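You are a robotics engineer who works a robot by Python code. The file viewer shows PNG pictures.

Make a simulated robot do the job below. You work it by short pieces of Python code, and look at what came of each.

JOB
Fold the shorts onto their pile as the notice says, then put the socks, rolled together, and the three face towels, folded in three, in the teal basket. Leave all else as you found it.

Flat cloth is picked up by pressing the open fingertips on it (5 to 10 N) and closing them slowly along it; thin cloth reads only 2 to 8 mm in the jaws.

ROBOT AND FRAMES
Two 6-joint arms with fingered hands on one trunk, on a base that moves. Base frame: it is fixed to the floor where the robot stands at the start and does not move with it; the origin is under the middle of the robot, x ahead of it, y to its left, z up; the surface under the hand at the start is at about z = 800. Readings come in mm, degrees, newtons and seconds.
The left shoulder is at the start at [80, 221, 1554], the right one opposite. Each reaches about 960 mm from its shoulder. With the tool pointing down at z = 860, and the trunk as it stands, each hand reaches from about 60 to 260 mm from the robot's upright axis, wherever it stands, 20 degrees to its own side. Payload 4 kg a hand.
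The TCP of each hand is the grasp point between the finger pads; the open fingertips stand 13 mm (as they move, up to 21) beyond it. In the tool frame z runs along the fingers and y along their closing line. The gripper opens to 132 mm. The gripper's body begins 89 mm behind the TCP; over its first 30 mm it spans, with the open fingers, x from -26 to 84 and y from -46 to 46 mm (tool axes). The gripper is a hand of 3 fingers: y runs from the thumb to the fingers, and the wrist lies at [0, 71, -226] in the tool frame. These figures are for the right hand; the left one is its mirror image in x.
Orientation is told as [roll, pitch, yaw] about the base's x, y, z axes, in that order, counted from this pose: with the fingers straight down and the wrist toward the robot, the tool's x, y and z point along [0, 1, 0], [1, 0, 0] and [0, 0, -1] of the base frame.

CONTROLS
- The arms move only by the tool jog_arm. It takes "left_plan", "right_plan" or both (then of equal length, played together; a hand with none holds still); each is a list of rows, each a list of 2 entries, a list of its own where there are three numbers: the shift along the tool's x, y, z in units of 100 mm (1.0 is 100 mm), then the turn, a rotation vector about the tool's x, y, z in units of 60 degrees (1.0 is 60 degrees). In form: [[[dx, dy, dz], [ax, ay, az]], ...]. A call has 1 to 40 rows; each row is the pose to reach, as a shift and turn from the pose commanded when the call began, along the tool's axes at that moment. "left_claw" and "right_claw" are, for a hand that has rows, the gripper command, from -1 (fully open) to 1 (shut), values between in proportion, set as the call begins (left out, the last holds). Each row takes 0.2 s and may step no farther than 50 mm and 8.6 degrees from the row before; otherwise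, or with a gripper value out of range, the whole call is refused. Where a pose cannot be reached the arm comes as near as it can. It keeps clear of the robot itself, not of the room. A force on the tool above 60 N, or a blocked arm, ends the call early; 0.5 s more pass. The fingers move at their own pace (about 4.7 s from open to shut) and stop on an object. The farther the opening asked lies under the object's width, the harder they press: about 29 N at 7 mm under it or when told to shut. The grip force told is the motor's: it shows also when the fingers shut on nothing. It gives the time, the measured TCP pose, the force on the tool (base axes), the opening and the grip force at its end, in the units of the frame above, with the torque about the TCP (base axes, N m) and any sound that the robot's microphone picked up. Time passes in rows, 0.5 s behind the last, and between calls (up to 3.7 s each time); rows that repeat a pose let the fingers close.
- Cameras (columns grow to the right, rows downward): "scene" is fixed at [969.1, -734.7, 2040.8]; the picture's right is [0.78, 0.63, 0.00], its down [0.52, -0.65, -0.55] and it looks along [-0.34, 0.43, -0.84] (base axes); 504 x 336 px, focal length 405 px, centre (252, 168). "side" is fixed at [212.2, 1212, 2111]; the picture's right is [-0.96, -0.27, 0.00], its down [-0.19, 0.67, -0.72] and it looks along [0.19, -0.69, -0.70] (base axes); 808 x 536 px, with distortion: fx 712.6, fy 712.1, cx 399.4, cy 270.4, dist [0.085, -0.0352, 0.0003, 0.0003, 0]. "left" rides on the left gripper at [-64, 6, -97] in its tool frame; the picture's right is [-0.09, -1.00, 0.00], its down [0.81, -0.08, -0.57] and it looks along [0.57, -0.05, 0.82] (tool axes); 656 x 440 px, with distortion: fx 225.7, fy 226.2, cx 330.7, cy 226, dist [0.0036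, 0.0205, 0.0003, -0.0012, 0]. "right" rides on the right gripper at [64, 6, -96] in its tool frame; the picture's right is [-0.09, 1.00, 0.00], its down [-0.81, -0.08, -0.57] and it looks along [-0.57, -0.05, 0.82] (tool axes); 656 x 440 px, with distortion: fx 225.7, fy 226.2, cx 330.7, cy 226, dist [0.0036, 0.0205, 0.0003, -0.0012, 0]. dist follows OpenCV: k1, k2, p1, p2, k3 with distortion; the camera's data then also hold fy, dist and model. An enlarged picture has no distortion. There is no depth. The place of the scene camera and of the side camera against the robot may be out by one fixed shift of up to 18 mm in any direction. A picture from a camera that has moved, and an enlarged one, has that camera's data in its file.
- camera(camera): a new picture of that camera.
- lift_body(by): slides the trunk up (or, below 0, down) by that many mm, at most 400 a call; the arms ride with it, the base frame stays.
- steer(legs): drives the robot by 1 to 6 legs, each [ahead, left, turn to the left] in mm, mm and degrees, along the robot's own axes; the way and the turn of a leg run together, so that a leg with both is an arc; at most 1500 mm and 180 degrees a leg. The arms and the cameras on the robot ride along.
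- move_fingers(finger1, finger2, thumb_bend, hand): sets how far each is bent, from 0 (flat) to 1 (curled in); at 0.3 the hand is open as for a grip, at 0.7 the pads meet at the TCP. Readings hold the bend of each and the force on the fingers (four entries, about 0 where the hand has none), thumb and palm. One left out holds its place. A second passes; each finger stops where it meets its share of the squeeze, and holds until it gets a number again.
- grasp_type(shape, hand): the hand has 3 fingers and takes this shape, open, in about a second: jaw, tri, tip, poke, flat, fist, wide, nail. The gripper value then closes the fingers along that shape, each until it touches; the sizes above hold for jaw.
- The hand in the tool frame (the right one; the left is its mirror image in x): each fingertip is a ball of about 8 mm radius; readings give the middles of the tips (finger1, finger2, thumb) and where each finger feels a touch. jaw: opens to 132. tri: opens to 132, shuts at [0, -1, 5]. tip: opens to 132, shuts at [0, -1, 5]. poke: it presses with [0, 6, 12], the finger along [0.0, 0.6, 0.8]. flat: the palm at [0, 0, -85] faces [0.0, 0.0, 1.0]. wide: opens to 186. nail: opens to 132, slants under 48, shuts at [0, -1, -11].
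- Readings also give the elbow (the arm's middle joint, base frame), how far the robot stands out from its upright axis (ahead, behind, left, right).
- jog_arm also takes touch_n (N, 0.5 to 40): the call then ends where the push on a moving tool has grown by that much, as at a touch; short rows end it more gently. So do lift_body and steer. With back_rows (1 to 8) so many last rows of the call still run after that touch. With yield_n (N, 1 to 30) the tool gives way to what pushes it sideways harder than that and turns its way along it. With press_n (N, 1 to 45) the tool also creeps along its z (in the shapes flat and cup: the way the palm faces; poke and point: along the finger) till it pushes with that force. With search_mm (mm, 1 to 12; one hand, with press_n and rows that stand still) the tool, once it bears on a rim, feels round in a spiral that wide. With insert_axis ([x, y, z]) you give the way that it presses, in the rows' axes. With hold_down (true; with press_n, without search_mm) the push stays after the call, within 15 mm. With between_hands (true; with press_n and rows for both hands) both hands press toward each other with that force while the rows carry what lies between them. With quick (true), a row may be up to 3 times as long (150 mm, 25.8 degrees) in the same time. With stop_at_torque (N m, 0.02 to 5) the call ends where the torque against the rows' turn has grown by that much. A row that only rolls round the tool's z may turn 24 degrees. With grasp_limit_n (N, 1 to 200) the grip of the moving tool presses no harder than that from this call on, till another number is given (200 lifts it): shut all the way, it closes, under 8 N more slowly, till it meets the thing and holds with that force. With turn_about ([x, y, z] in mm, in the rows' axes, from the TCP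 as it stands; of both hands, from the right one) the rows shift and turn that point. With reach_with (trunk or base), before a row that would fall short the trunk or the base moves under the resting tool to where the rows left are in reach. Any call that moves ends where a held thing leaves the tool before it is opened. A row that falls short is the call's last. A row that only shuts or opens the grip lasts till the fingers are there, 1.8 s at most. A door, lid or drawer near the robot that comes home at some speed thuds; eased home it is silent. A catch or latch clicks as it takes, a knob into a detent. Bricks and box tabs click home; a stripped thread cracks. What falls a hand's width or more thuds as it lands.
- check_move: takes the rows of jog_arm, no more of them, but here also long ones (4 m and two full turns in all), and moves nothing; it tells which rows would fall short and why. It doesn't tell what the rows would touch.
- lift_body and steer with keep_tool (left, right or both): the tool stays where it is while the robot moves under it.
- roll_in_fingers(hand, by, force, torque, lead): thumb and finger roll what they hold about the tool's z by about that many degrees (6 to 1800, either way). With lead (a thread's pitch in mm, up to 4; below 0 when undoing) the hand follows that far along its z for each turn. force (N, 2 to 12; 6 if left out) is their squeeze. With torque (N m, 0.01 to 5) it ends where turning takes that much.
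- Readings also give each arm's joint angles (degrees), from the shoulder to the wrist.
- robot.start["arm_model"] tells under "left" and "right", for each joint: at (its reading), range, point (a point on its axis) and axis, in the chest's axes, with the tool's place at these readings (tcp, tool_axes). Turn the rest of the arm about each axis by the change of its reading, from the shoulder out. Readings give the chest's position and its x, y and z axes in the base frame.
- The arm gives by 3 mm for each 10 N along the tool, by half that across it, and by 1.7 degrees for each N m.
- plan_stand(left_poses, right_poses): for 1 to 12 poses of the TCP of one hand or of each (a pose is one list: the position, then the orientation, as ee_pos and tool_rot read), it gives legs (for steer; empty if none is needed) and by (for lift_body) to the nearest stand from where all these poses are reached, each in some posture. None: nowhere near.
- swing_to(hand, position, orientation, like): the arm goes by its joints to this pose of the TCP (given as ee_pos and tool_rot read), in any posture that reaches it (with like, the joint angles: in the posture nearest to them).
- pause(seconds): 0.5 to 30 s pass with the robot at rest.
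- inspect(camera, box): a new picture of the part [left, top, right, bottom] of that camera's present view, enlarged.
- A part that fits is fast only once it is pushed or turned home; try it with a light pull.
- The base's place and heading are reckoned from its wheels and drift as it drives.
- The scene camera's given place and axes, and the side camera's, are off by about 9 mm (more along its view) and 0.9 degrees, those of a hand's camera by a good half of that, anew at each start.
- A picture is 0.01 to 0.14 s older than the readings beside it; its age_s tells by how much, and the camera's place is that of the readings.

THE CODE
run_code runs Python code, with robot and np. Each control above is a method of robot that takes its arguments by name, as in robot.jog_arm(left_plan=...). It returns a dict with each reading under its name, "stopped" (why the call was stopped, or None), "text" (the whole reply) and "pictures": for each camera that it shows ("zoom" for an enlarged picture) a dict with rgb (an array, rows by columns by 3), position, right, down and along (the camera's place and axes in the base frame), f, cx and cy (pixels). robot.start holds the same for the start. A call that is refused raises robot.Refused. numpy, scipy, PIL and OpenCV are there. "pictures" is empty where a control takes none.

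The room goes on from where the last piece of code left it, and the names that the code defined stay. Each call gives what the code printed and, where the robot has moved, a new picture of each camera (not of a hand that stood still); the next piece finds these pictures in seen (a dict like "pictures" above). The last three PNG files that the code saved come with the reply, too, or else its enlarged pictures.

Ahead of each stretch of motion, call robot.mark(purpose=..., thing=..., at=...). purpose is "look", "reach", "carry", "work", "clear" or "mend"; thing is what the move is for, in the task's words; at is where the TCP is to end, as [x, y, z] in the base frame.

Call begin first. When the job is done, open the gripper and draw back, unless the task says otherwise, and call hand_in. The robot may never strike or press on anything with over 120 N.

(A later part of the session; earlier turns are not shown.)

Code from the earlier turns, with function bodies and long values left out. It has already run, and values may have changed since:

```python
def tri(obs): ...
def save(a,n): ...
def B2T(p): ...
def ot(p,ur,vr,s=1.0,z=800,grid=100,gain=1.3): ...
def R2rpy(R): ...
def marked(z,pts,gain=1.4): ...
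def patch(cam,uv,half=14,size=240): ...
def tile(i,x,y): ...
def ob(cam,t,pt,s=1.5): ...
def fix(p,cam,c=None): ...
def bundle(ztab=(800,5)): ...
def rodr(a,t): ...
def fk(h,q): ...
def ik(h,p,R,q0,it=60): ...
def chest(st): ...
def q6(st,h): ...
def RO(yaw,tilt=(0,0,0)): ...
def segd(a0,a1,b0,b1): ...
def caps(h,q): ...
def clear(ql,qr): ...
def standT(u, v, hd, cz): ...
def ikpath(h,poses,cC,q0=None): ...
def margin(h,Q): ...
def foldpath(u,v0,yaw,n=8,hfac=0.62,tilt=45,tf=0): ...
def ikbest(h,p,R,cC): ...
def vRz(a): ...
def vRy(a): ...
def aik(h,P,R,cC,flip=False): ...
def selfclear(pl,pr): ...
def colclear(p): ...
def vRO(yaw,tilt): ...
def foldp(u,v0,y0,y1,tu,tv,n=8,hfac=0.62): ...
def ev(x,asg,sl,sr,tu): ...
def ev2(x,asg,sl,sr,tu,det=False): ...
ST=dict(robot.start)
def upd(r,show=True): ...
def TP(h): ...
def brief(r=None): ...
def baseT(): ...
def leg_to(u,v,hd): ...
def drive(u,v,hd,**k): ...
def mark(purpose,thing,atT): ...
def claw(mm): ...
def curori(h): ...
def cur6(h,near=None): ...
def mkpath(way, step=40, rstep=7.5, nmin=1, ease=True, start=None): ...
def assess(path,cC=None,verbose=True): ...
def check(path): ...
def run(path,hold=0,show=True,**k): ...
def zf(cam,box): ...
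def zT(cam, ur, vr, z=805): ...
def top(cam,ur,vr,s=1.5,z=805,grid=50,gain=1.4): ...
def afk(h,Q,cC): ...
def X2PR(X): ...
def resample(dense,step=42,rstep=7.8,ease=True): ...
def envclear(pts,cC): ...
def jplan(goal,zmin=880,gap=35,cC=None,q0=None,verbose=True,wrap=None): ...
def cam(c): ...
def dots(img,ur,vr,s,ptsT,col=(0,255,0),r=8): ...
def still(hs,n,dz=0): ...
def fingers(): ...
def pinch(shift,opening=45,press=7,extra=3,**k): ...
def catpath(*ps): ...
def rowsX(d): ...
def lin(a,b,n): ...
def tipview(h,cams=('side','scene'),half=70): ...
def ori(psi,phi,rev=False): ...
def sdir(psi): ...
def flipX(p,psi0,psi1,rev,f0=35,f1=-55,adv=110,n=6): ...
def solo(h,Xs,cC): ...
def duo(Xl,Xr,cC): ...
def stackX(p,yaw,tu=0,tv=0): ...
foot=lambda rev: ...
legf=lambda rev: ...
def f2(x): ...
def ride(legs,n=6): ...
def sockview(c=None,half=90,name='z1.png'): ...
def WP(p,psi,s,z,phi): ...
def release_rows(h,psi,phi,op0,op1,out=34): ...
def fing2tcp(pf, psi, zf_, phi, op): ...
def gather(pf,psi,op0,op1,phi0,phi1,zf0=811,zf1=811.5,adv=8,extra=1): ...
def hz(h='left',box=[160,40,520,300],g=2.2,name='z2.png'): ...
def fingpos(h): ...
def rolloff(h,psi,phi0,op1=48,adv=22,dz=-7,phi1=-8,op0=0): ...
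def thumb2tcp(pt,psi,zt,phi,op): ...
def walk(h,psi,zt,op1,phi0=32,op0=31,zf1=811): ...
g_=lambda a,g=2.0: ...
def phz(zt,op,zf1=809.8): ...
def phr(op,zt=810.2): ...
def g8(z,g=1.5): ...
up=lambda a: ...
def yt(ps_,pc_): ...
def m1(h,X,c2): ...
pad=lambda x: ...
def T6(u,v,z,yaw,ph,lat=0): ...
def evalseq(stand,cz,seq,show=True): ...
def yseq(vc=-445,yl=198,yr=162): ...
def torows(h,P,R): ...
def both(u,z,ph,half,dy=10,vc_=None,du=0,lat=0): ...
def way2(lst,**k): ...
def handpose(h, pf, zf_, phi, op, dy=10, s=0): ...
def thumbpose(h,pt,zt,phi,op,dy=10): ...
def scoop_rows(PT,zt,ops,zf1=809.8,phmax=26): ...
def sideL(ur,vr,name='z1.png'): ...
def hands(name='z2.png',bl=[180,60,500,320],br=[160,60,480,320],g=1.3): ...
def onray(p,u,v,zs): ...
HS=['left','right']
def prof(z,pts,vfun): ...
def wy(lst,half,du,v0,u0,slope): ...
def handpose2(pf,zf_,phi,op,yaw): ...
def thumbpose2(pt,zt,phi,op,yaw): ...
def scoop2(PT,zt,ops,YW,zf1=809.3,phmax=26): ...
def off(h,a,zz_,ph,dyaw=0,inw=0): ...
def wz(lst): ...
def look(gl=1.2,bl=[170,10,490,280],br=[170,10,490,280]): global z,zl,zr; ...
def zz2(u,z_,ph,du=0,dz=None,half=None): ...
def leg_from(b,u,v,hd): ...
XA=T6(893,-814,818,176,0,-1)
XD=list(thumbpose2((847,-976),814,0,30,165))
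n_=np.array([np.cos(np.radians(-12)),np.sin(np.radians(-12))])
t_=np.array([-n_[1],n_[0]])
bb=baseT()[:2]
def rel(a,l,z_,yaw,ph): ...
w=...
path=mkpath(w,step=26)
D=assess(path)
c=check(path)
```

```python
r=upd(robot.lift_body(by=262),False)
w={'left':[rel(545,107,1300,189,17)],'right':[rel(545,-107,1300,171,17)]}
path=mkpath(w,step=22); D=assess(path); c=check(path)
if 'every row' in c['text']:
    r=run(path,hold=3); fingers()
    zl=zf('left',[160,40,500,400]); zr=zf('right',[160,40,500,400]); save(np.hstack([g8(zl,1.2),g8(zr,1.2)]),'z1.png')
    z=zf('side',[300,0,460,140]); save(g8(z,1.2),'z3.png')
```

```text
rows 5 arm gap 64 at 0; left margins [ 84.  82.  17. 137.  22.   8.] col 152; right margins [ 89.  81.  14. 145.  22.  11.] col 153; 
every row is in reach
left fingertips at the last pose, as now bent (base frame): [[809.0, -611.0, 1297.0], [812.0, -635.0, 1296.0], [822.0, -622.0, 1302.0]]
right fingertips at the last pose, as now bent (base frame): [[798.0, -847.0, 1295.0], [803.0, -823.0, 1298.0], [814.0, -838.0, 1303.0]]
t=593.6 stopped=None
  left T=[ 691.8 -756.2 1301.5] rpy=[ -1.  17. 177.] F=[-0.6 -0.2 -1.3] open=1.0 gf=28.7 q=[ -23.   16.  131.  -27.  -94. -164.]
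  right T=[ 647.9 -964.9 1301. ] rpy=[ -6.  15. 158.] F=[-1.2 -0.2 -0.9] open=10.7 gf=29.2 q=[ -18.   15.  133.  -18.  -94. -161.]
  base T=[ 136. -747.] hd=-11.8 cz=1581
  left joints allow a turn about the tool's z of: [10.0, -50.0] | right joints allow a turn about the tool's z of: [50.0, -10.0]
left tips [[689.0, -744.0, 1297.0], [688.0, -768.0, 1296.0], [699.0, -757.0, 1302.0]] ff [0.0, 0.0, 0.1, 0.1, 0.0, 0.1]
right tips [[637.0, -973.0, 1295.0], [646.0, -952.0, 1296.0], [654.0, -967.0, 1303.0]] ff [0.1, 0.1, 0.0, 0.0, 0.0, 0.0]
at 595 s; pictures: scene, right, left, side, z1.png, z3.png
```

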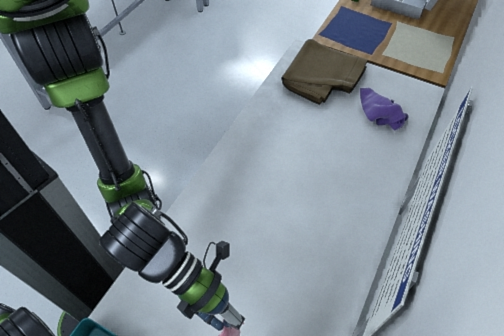

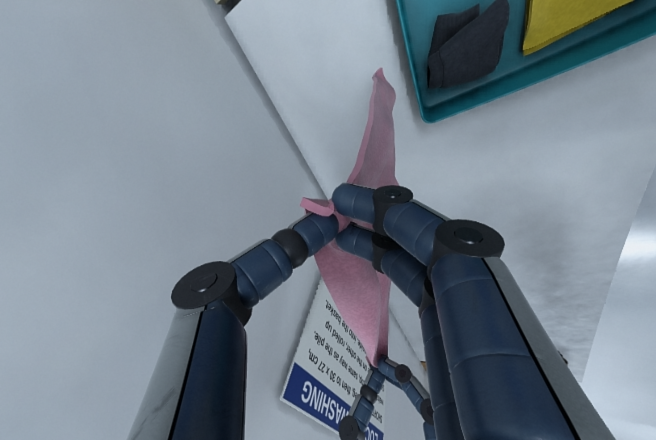

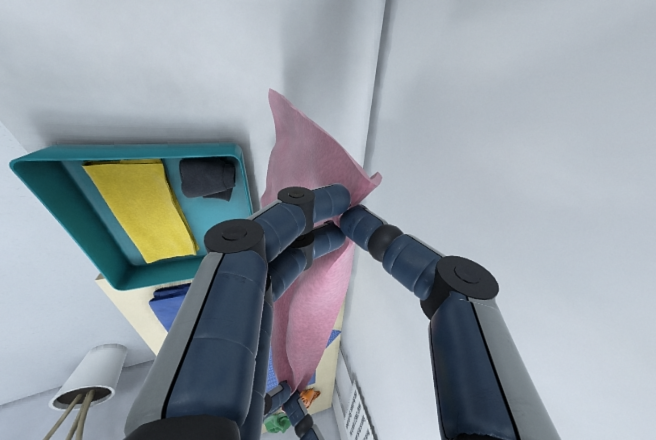

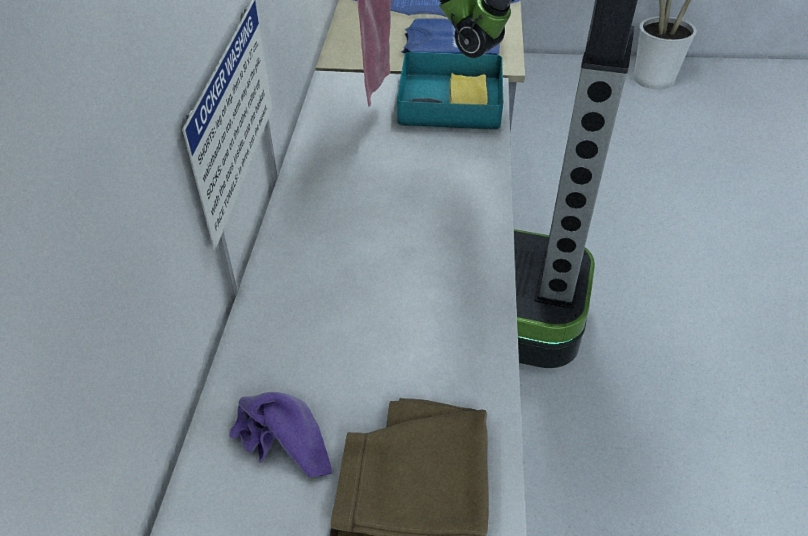

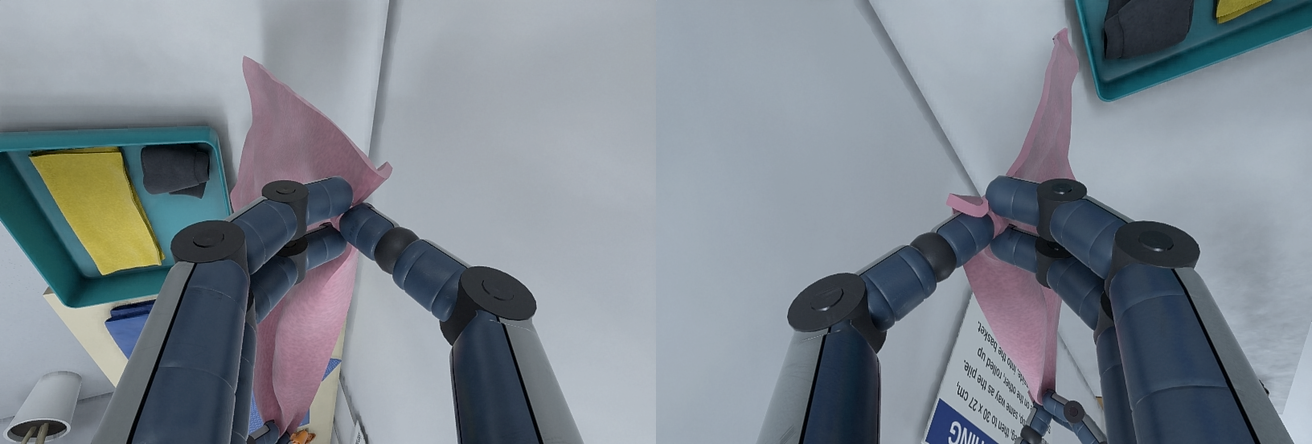

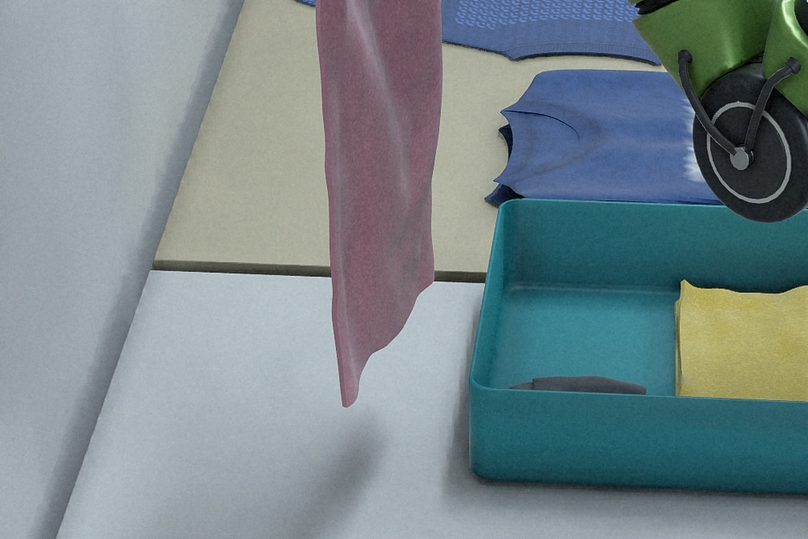

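```python
for nm,obs in [('L',[(zl,245,57),(z,347,406)]),('R',[(zr,406,29),(z,433,282)]),('R3',[(zr,406,29),(z,433,282),(zl,231,200)])]:
    X,e=tri(obs); print(nm,B2T(X).round(0),np.round(e,1))
a=zf('left',[250,200,400,420]); b=zf('right',[280,200,430,420]); save(np.hstack([g8(a,1.3),g8(b,1.3)]),'z1.png')
```

```text
L [ 686. -723.  949.] [8.1 8.1]
R [ 646. -977.  915.] [7.4 7.4]
R3 [ 639. -967.  913.] [10.5 15.4 19.5]
at 597 s; pictures: z1.png
```

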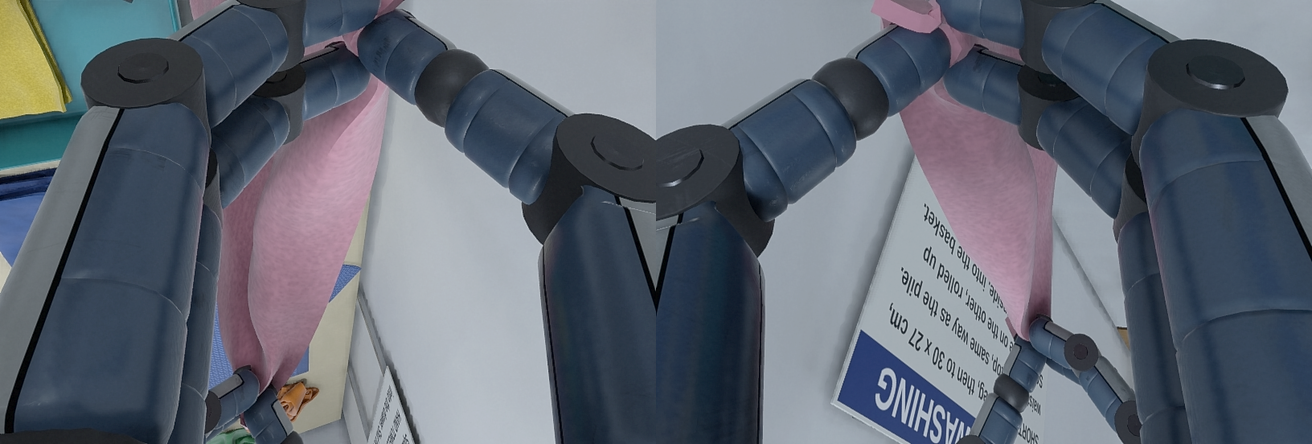

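```python
mark('carry','pink face towel',[395,-620,1190])
w={'left':[rel(545,107,1286,189,17)],'right':[rel(545,-107,1314,171,17)]}
r=run(mkpath(w,step=12),show=False)
r=drive(-150,-620,0)
z=zf('side',[400,0,560,180]); save(g8(z,1.2),'z3.png')
zs=zf('scene',[0,170,200,336]); save(g8(zs,1.2),'z1.png')
zl=zf('left',[160,40,500,400]); zr=zf('right',[160,40,500,400]); save(np.hstack([g8(zl,1.2),g8(zr,1.2)]),'z2.png')
```

```text
t=600.5 stopped=None
  left T=[ 393.2 -513.3 1285.9] rpy=[  -1.   17. -171.] F=[-0.6 -1.2 -1.3] open=1.0 gf=29.0 q=[ -24.   14.  130.  -27.  -92. -163.]
  right T=[ 394.  -727.7 1313.7] rpy=[ -6.  16. 171.] F=[-1.   0.2 -1.3] open=10.7 gf=29.5 q=[ -18.   16.  134.  -19.  -96. -162.]
  base T=[-151. -619.] hd=0.3 cz=1581
at 602 s; pictures: scene, right, left, side, z3.png, z1.png, z2.png
```

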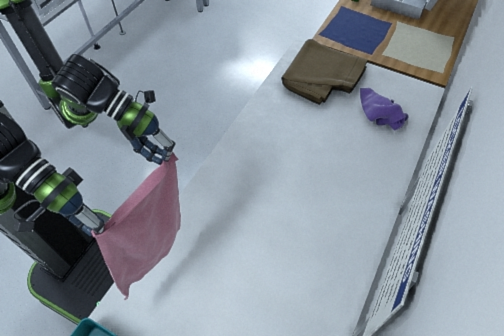

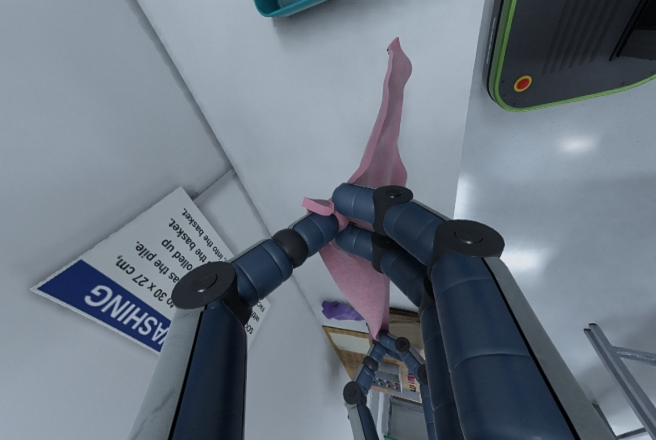

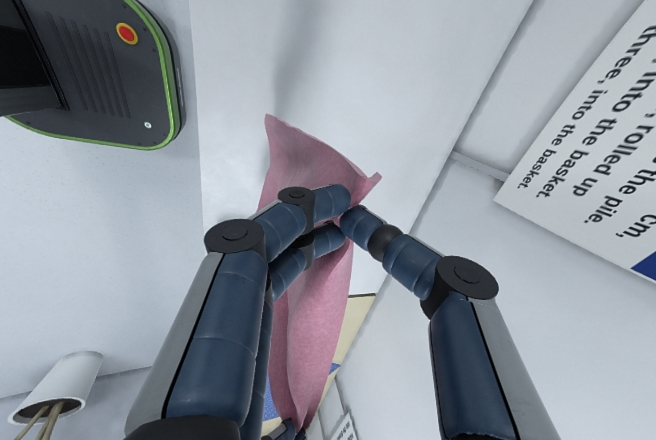

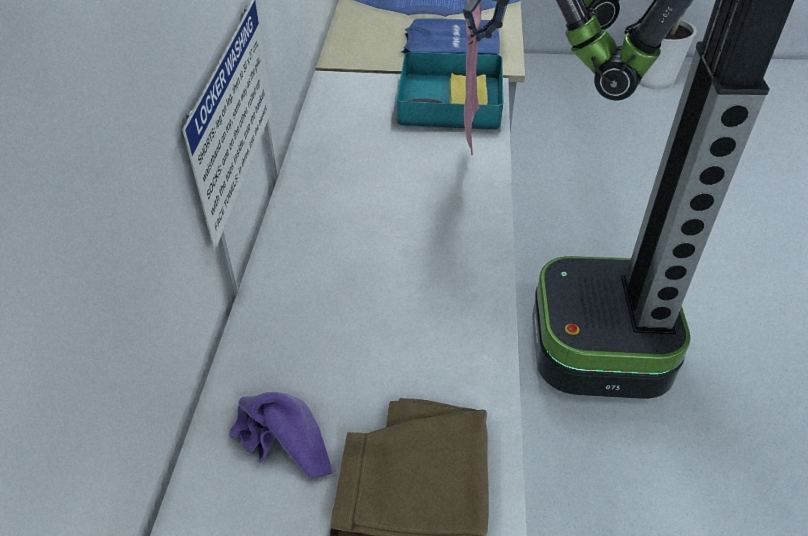

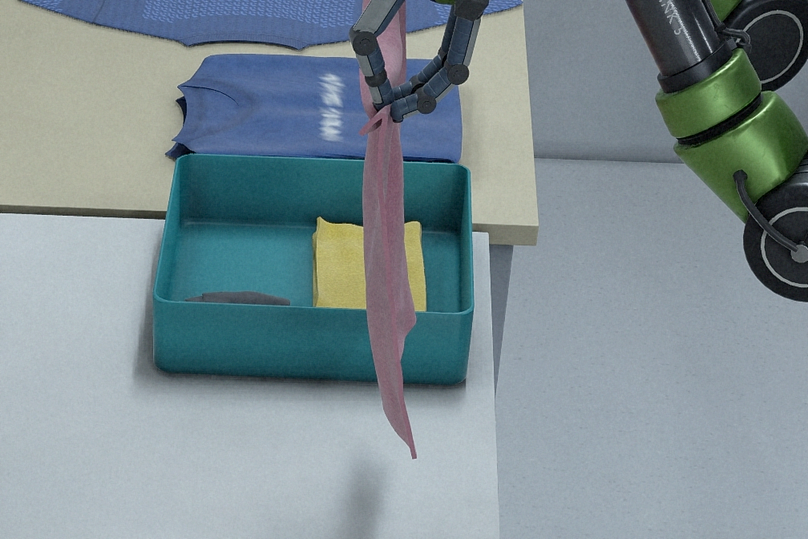

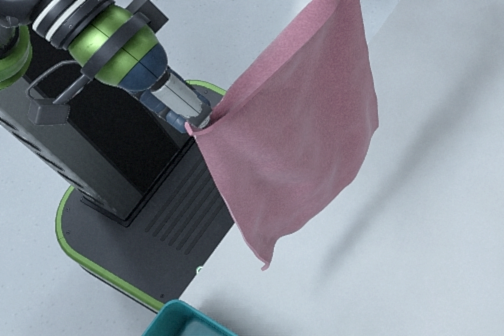

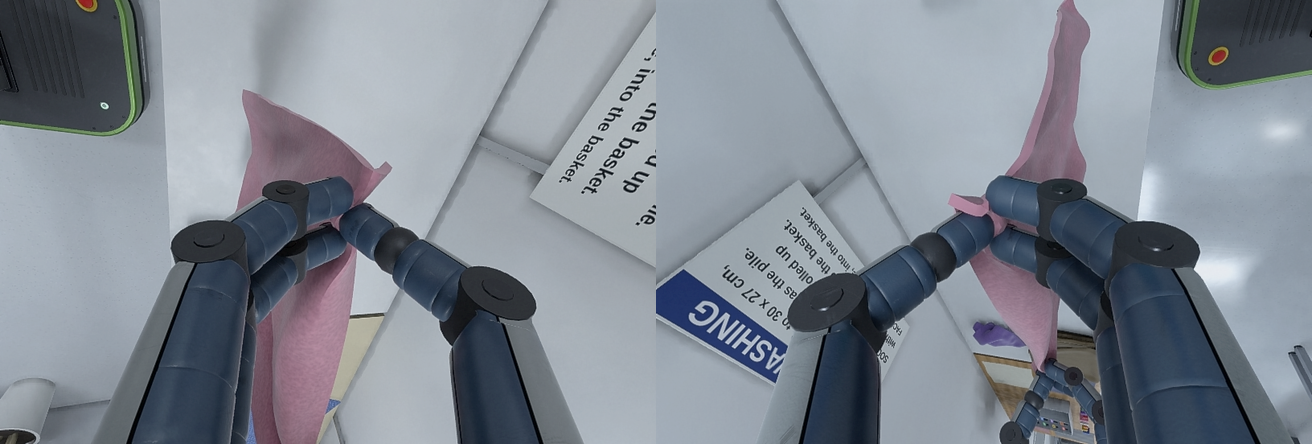

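```python
R=cam('right'); L=cam('left')
zs2=zf('scene',[105,265,165,310]); save(g8(zs2,1.2),'z1.png')
zr2=zf('right',[360,25,440,105]); save(g8(zr2,1.2),'z2.png')
for nm,obs in [('L',[(zl,244,91),(z,415,458),(zs,378,126)]),('R',[(R,397,37),(zs,265,269)]),('R2',[(R,412,66),(z,415,322)])]:
    X,e=tri(obs); print(nm,B2T(X).round(0),np.round(e,1))
```

```text
L [ 367. -525.  925.] [ 6.4 31.2 25.2]
R [ 384. -774.  946.] [3.3 3.3]
R2 [ 351. -737.  950.] [11.9 11.9]
at 607 s; pictures: z1.png, z2.png
```

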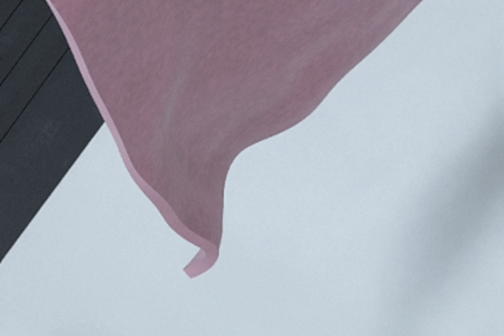

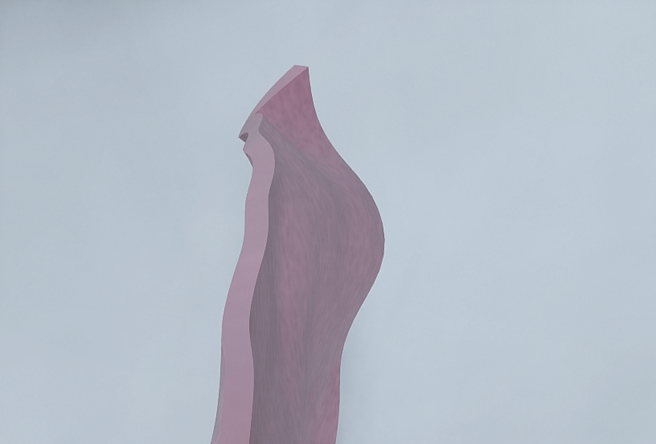

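```python
mark('work','pink face towel',[570,-620,845])
vc=-620
r=upd(robot.lift_body(by=-100),False)
w=way2([(400,1184,17,107),(422,1162,17,107),(460,1125,16,107),(565,1025,14,107)],dy=9)
evalseq(tuple(baseT()),1481,[('a',w['left'][0],w['right'][0]),('b',w['left'][-1],w['right'][-1]),('c',)+both(570,845,14,107,dy=9)])
r=run(mkpath(w,step=20),hold=1)
save(top('side',(330,640),(-820,-440),s=2.2),'z1.png'); save(top('scene',(330,640),(-820,-440),s=2.2),'z2.png')
```

```text
a        L  11(J6) R  11(J6) gap  72 col 148 env 254 [ -21.   14.  129.  -23.  -89. -161.] [ -20.   14.  130.  -22.  -90. -161.]
b        L  19(J6) R  18(J6) gap  72 col 186 env 153 [ -14.   25.   83.  -20.  -57. -153.] [ -13.   24.   84.  -20.  -57. -154.]
c        L  16(J3) R  17(J3) gap  72 col 196 env  27 [ -14.   29.   46.  -38.  -28. -130.] [ -13.   28.   48.  -37.  -28. -131.]
t=612.0 stopped=None
  left T=[ 565.  -512.9 1023.1] rpy=[   2.   14. -171.] F=[-0.8 -0.6 -1. ] open=1.0 gf=29.4 q=[ -14.   24.   84.  -20.  -58. -154.]
  right T=[ 564.7 -726.9 1024.5] rpy=[ -2.  14. 171.] F=[-1.5  0.2 -1. ] open=10.7 gf=28.9 q=[ -13.   24.   86.  -20.  -58. -154.]
  base T=[-151. -619.] hd=0.3 cz=1481
  left joints allow a turn about the tool's z of: [10.0, -120.0] | right joints allow a turn about the tool's z of: [110.0, -10.0]
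at 613 s; pictures: scene, right, left, side, z1.png, z2.png
```

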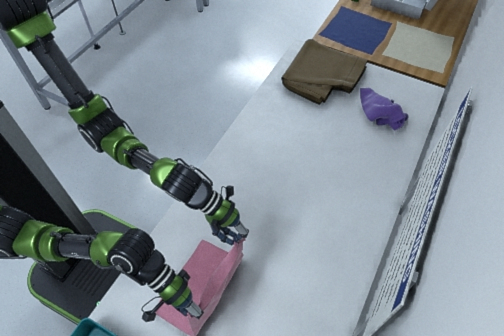

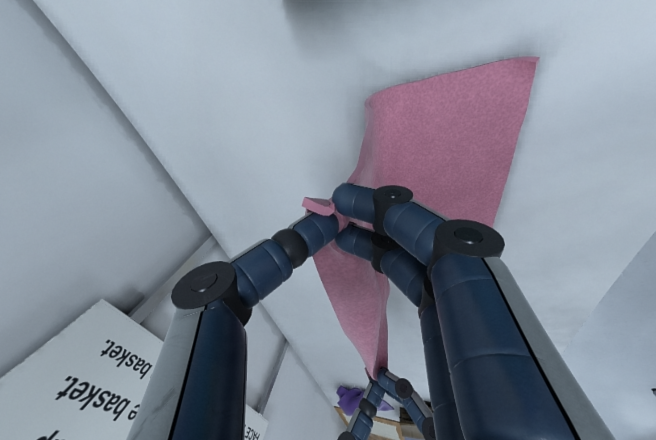

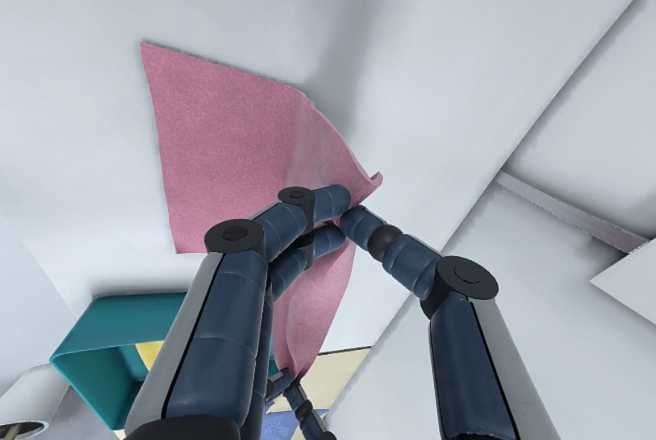

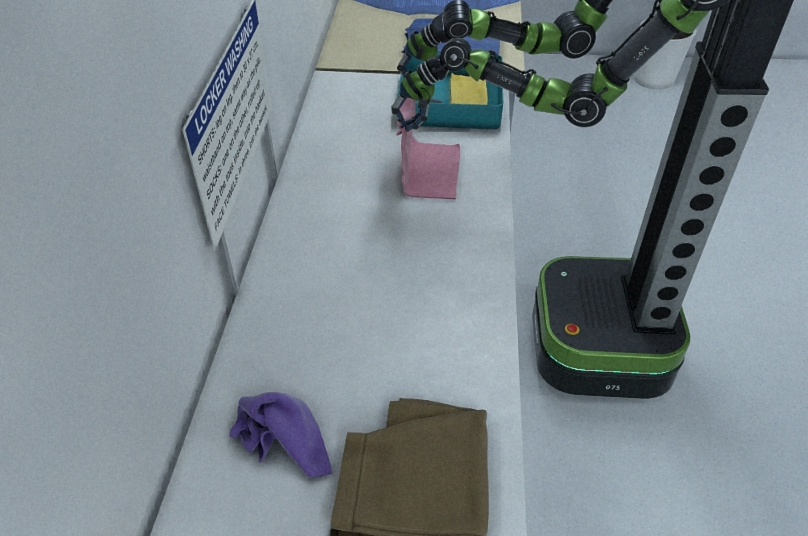

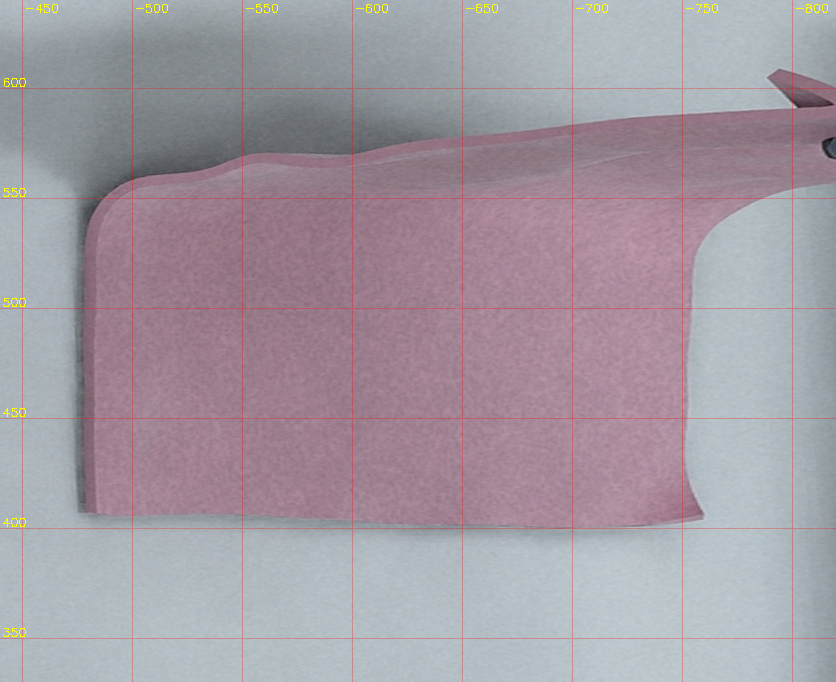

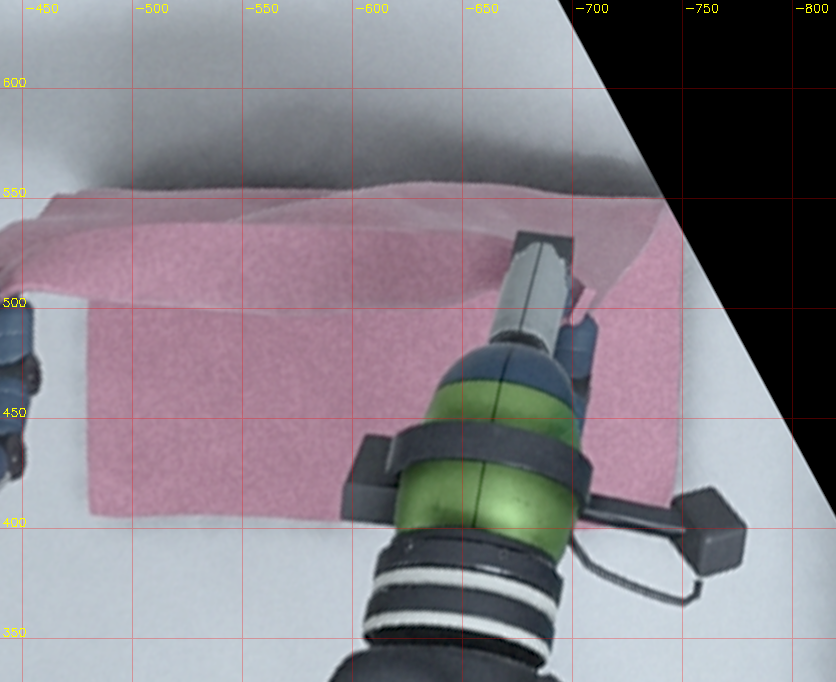

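```python
w=way2([(535,985,13,107),(520,945,13,107),(545,900,13,107),(570,852,13,107)],dy=9)
r=run(mkpath(w,step=26),show=False)
mark('clear','pink face towel',[560,-620,900])
r=upd(robot.jog_arm(**still(HS,4),left_claw=claw(40),right_claw=claw(40)),False)
mark('reach','pink face towel',[410,-615,816])
vc=-615
w=way2([(562,895,10,107),(480,905,6,106),(412,862,3,105)],dy=8)
path=mkpath(w,step=32); assess(path)
r=run(path,hold=1)
zl=zf('left',[160,60,500,360]); zr=zf('right',[160,60,500,360]); save(np.hstack([g8(zl,1.2),g8(zr,1.2)]),'z2.png')
save(ot(zl,(360,480),(-560,-450),4,805,20,1.2),'z1.png'); save(ot(zr,(360,480),(-780,-670),4,805,20,1.2),'z3.png')
```

```text
rows 8 arm gap 70 at 7; left margins [ 90.  72.  25. 137.  61.  21.] col 128; right margins [ 89.  72.  26. 136.  60.  22.] col 127; 
t=619.1 stopped=None
  left T=[ 412.4 -509.5  862.3] rpy=[   0.    3. -172.] F=[0.2 0.1 0.2] open=41.3 gf=0.1 q=[ -17.    6.   86.  -20.  -53. -149.]
  right T=[ 412.1 -720.6  862.3] rpy=[ -0.   3. 172.] F=[-0.6  0.9 -0.3] open=40.3 gf=0.0 q=[ -18.    6.   86.  -22.  -54. -147.]
  base T=[-151. -619.] hd=0.3 cz=1481
  left joints allow a turn about the tool's z of: [10.0, -120.0] | right joints allow a turn about the tool's z of: [120.0, -10.0]
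at 619 s; pictures: scene, right, left, side, z2.png, z1.png, z3.png
```

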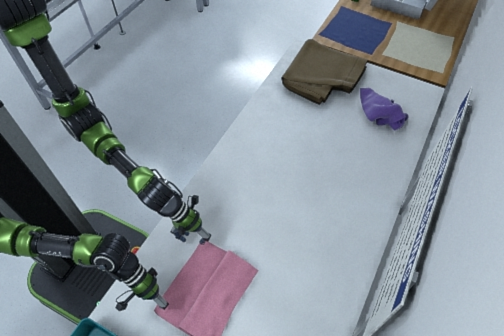

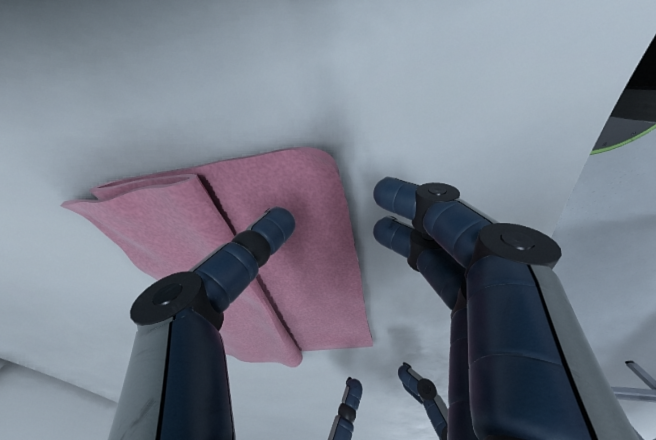

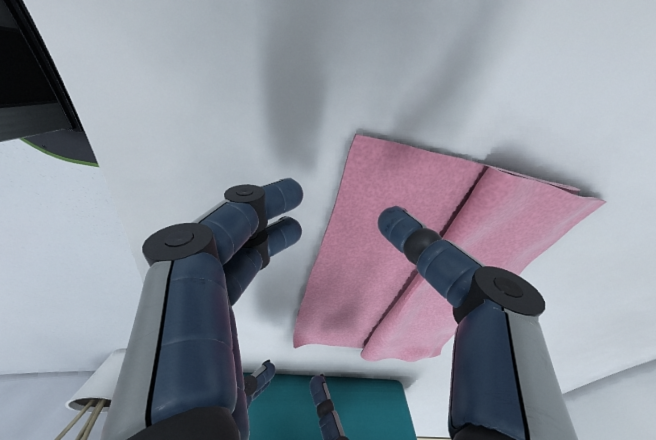

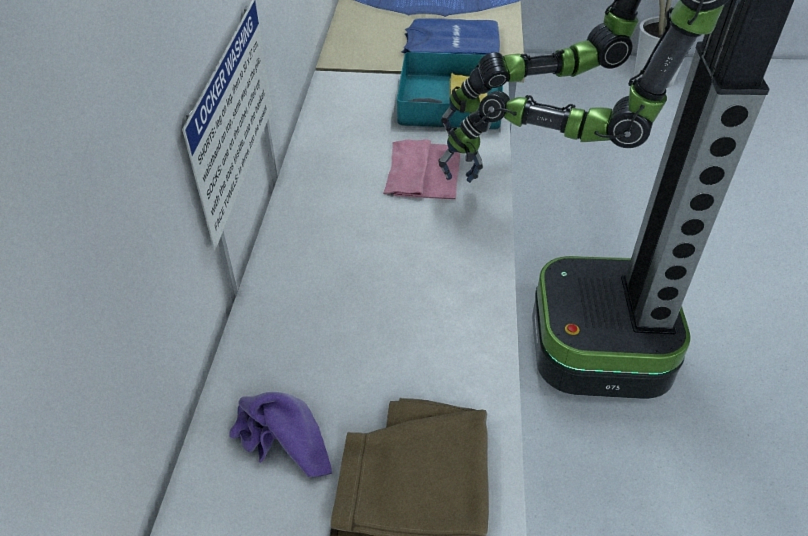

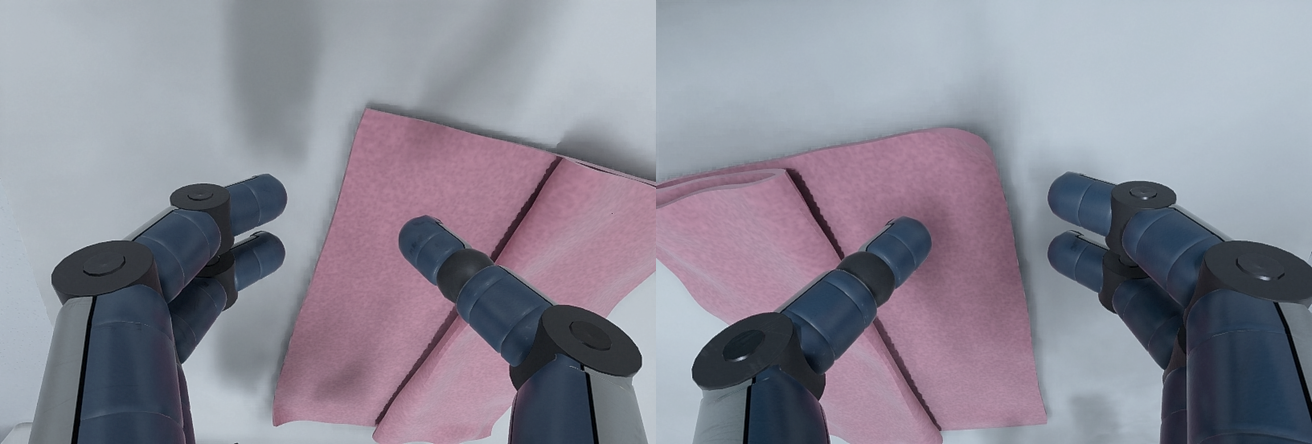

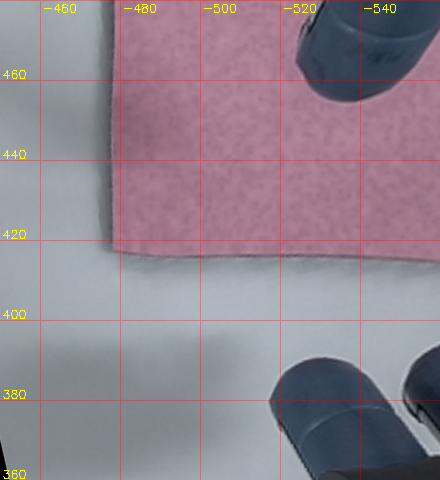

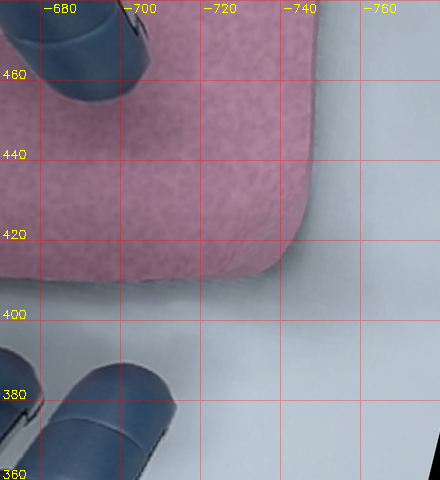

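```python
YW={'left':188,'right':172}; PT={'left':np.array([449.5,-505]),'right':np.array([445.,-722])}
X=scoop2(PT,810.8,[40],YW,zf1=809.8)
w={h:[X[h][0]+[0,0,12,0,0,0],X[h][0]] for h in HS}
r=run(mkpath(w,step=14),hold=3); fingers()
a,b=hands(name='z1.png',bl=[220,100,480,340],br=[180,100,440,340],g=1.2)
```

```text
t=620.9 stopped=None
  left T=[ 420.1 -508.5  815.3] rpy=[   0.    1. -172.] F=[ 0.4 -0.4  2.2] open=41.1 gf=0.1 q=[ -17.    9.   74.  -21.  -47. -147.]
  right T=[ 416.6 -717.7  815.5] rpy=[ -0.   1. 172.] F=[-0.3  1.1  3.6] open=40.0 gf=0.1 q=[ -18.    8.   75.  -23.  -48. -144.]
  base T=[-151. -619.] hd=0.3 cz=1481
  left joints allow a turn about the tool's z of: [10.0, -330.0] | right joints allow a turn about the tool's z of: [330.0, -10.0]
left tips [[391.0, -500.0, 810.0], [393.0, -525.0, 811.0], [449.0, -504.0, 812.0]] ff [0.0, 0.1, 0.0, 0.1, 0.0, 0.0]
right tips [[387.0, -725.0, 809.0], [391.0, -702.0, 810.0], [446.0, -721.0, 812.0]] ff [0.0, 0.0, 0.0, 0.0, 0.1, 0.0]
at 621 s; pictures: scene, right, left, side, z1.png
```

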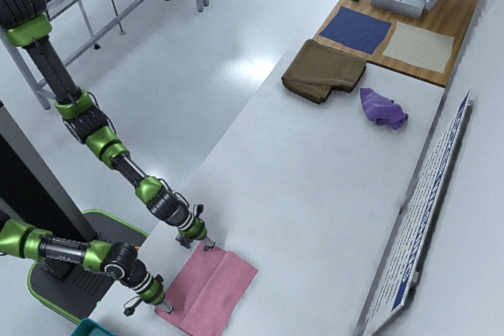

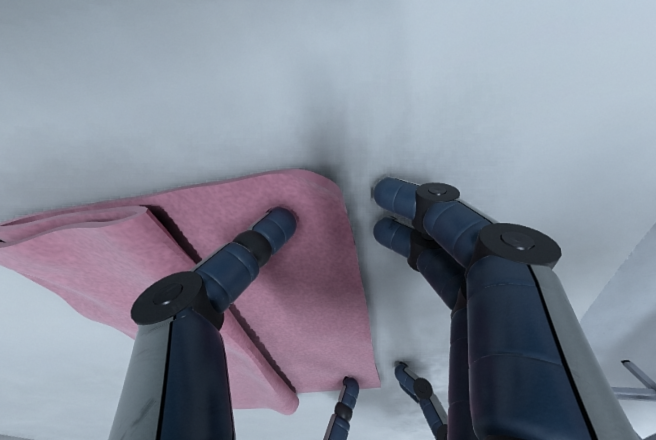

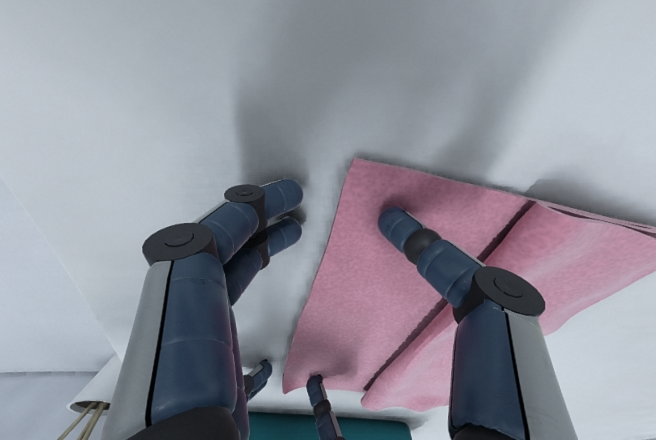

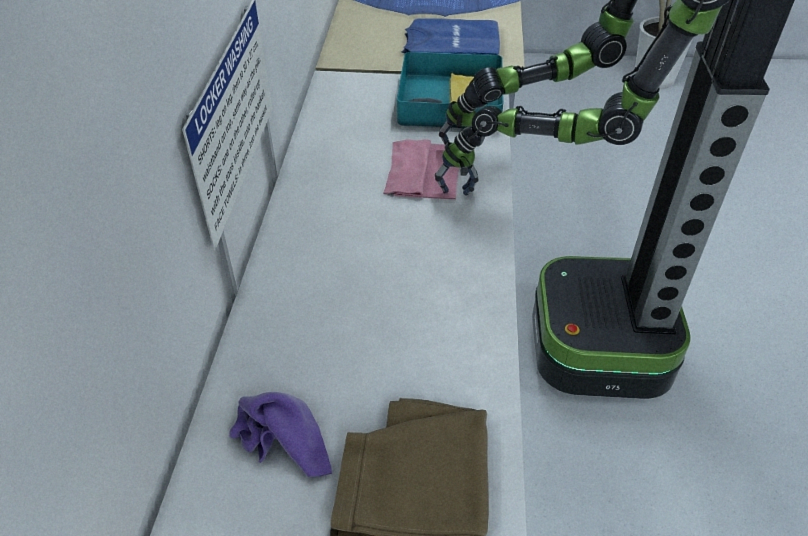

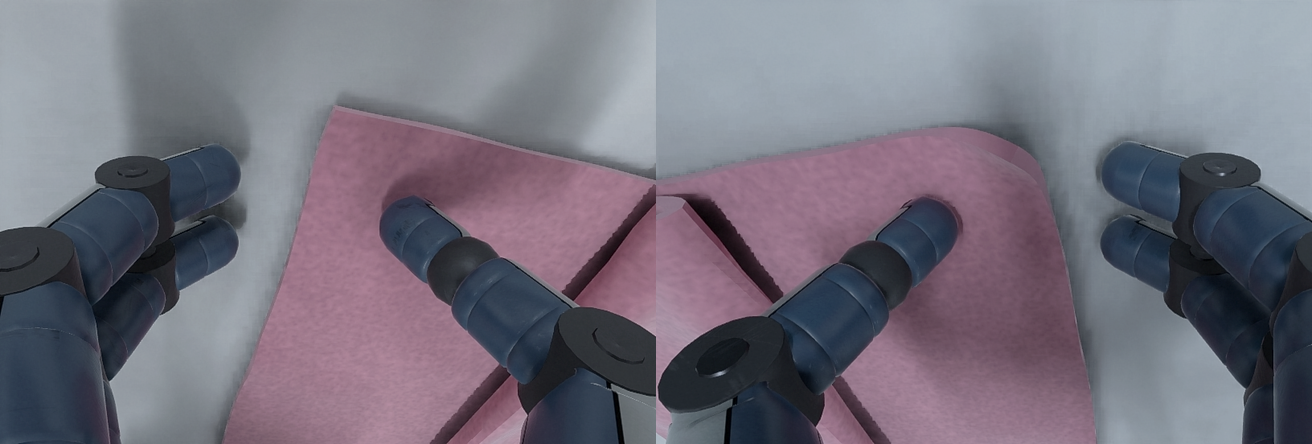

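```python
ops=[40,38,33,27,22,16,11,6,3,2,2,2]
X={h:np.array([thumbpose2(PT[h],809.6 if h=='left' else 810.0,np.degrees(np.arcsin(0.7/(o+16.5))),o,YW[h]) for o in ops]) for h in HS}
r=run(rowsX({h:X[h][:1] for h in HS}),show=False)
r=run(rowsX({h:X[h][1:] for h in HS}),left_claw=1,right_claw=1); fingers()
a,b=hands(name='z1.png',bl=[220,100,480,340],br=[180,100,440,340],g=1.2)
```

```text
t=624.6 stopped=None
  left T=[ 441.  -507.1  813.5] rpy=[   0.    2. -172.] F=[-0.3 -1.8  6.3] open=1.8 gf=29.0 q=[ -16.   12.   70.  -22.  -45. -146.]
  right T=[ 436.4 -719.9  814.5] rpy=[ -0.   2. 172.] F=[-0.3  2.3  6.6] open=0.0 gf=28.9 q=[ -16.   11.   71.  -23.  -46. -144.]
  base T=[-151. -619.] hd=0.3 cz=1481
  left joints allow a turn about the tool's z of: [10.0, -110.0] | right joints allow a turn about the tool's z of: [120.0, -10.0]
left tips [[436.0, -496.0, 809.0], [438.0, -520.0, 808.0], [449.0, -506.0, 812.0]] ff [0.3, 1.2, 0.1, 0.0, 0.0, 0.0]
right tips [[431.0, -731.0, 810.0], [434.0, -708.0, 809.0], [446.0, -721.0, 812.0]] ff [0.0, 0.0, 0.1, 0.0, 0.0, 0.0]
at 625 s; pictures: scene, right, left, side, z1.png
```

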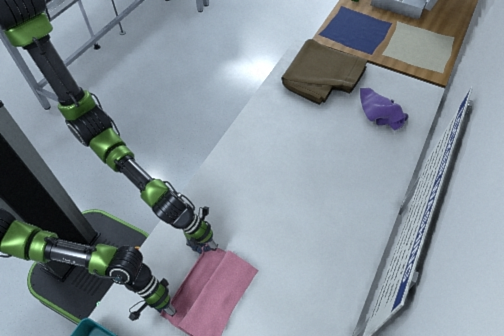

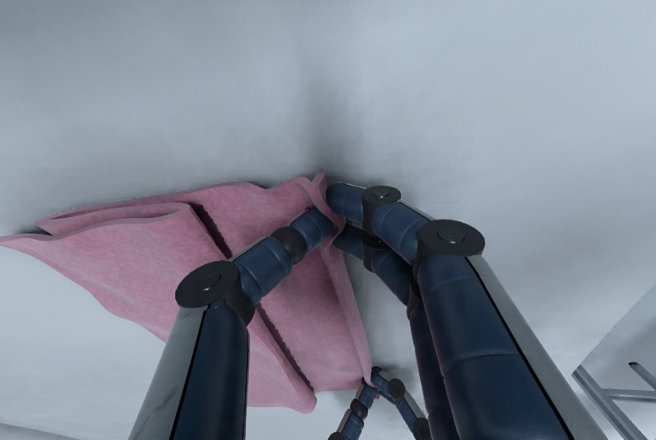

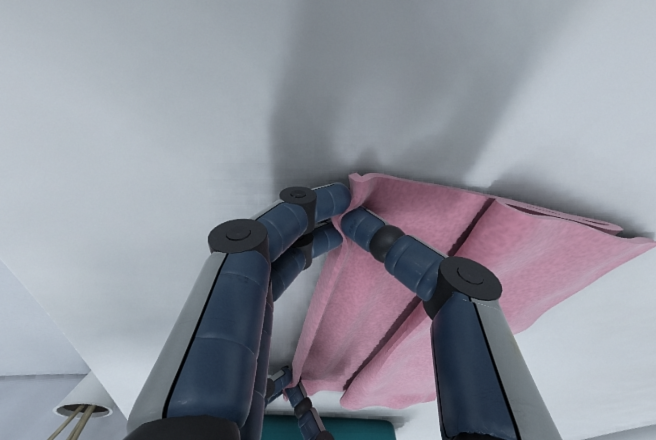

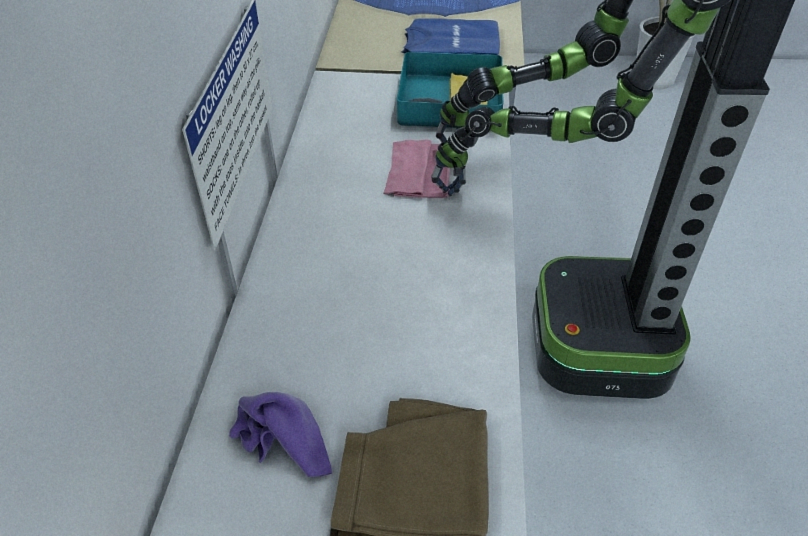

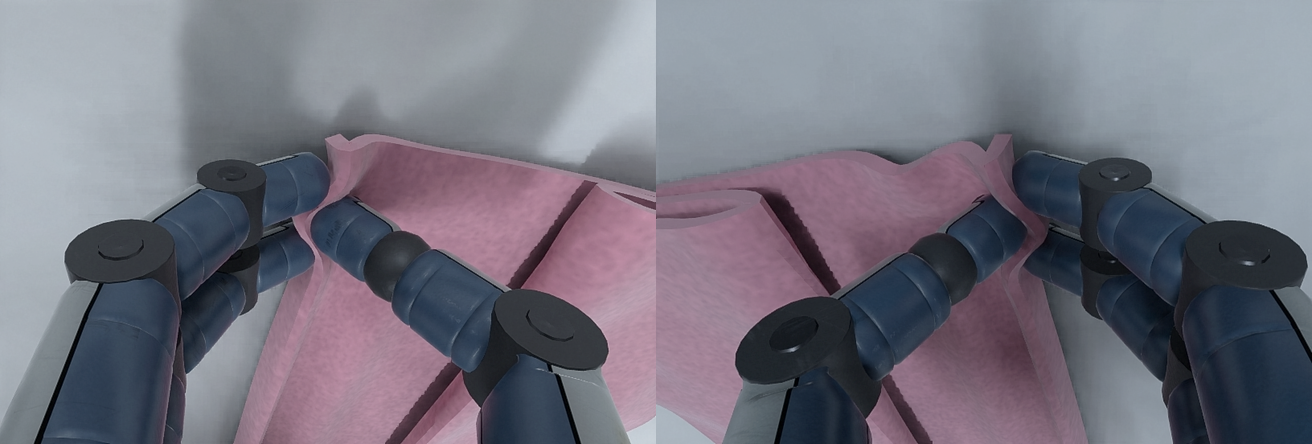

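```python
mark('carry','pink face towel',[315,-1008,1285])
vc=-616
w=way2([(440,850,4,105.5),(470,960,10,105.5),(450,1090,15,105.5),(385,1200,17,105.5)],dy=9)
path=mkpath(w,step=36); assess(path)
r=run(path,show=False)
r=upd(robot.lift_body(by=88))
z=zf('side',[400,0,560,180]); save(g8(z,1.2),'z3.png')
zs=zf('scene',[20,140,220,336]); save(g8(zs,1.2),'z1.png')
zl=zf('left',[160,40,500,400]); zr=zf('right',[160,40,500,400]); save(np.hstack([g8(zl,1.2),g8(zr,1.2)]),'z2.png')
```

```text
rows 12 arm gap 69 at 11; left margins [ 86.  76.  15. 141.  22.  10.] col 140; right margins [ 86.  76.  14. 140.  22.  10.] col 140; 
t=629.6 stopped=None
  left T=[ 384.7 -510.4 1284.6] rpy=[   3.   17. -171.] F=[-0.7 -1.7 -1.2] open=1.3 gf=29.4 q=[ -21.   14.  133.  -23.  -93. -162.]
  right T=[ 385.9 -721.2 1283.8] rpy=[ -2.  17. 171.] F=[-0.4  0.8 -1.1] open=0.0 gf=28.9 q=[ -22.   14.  133.  -24.  -94. -162.]
  base T=[-151. -619.] hd=0.3 cz=1569
at 631 s; pictures: scene, right, left, side, z3.png, z1.png, z2.png
```

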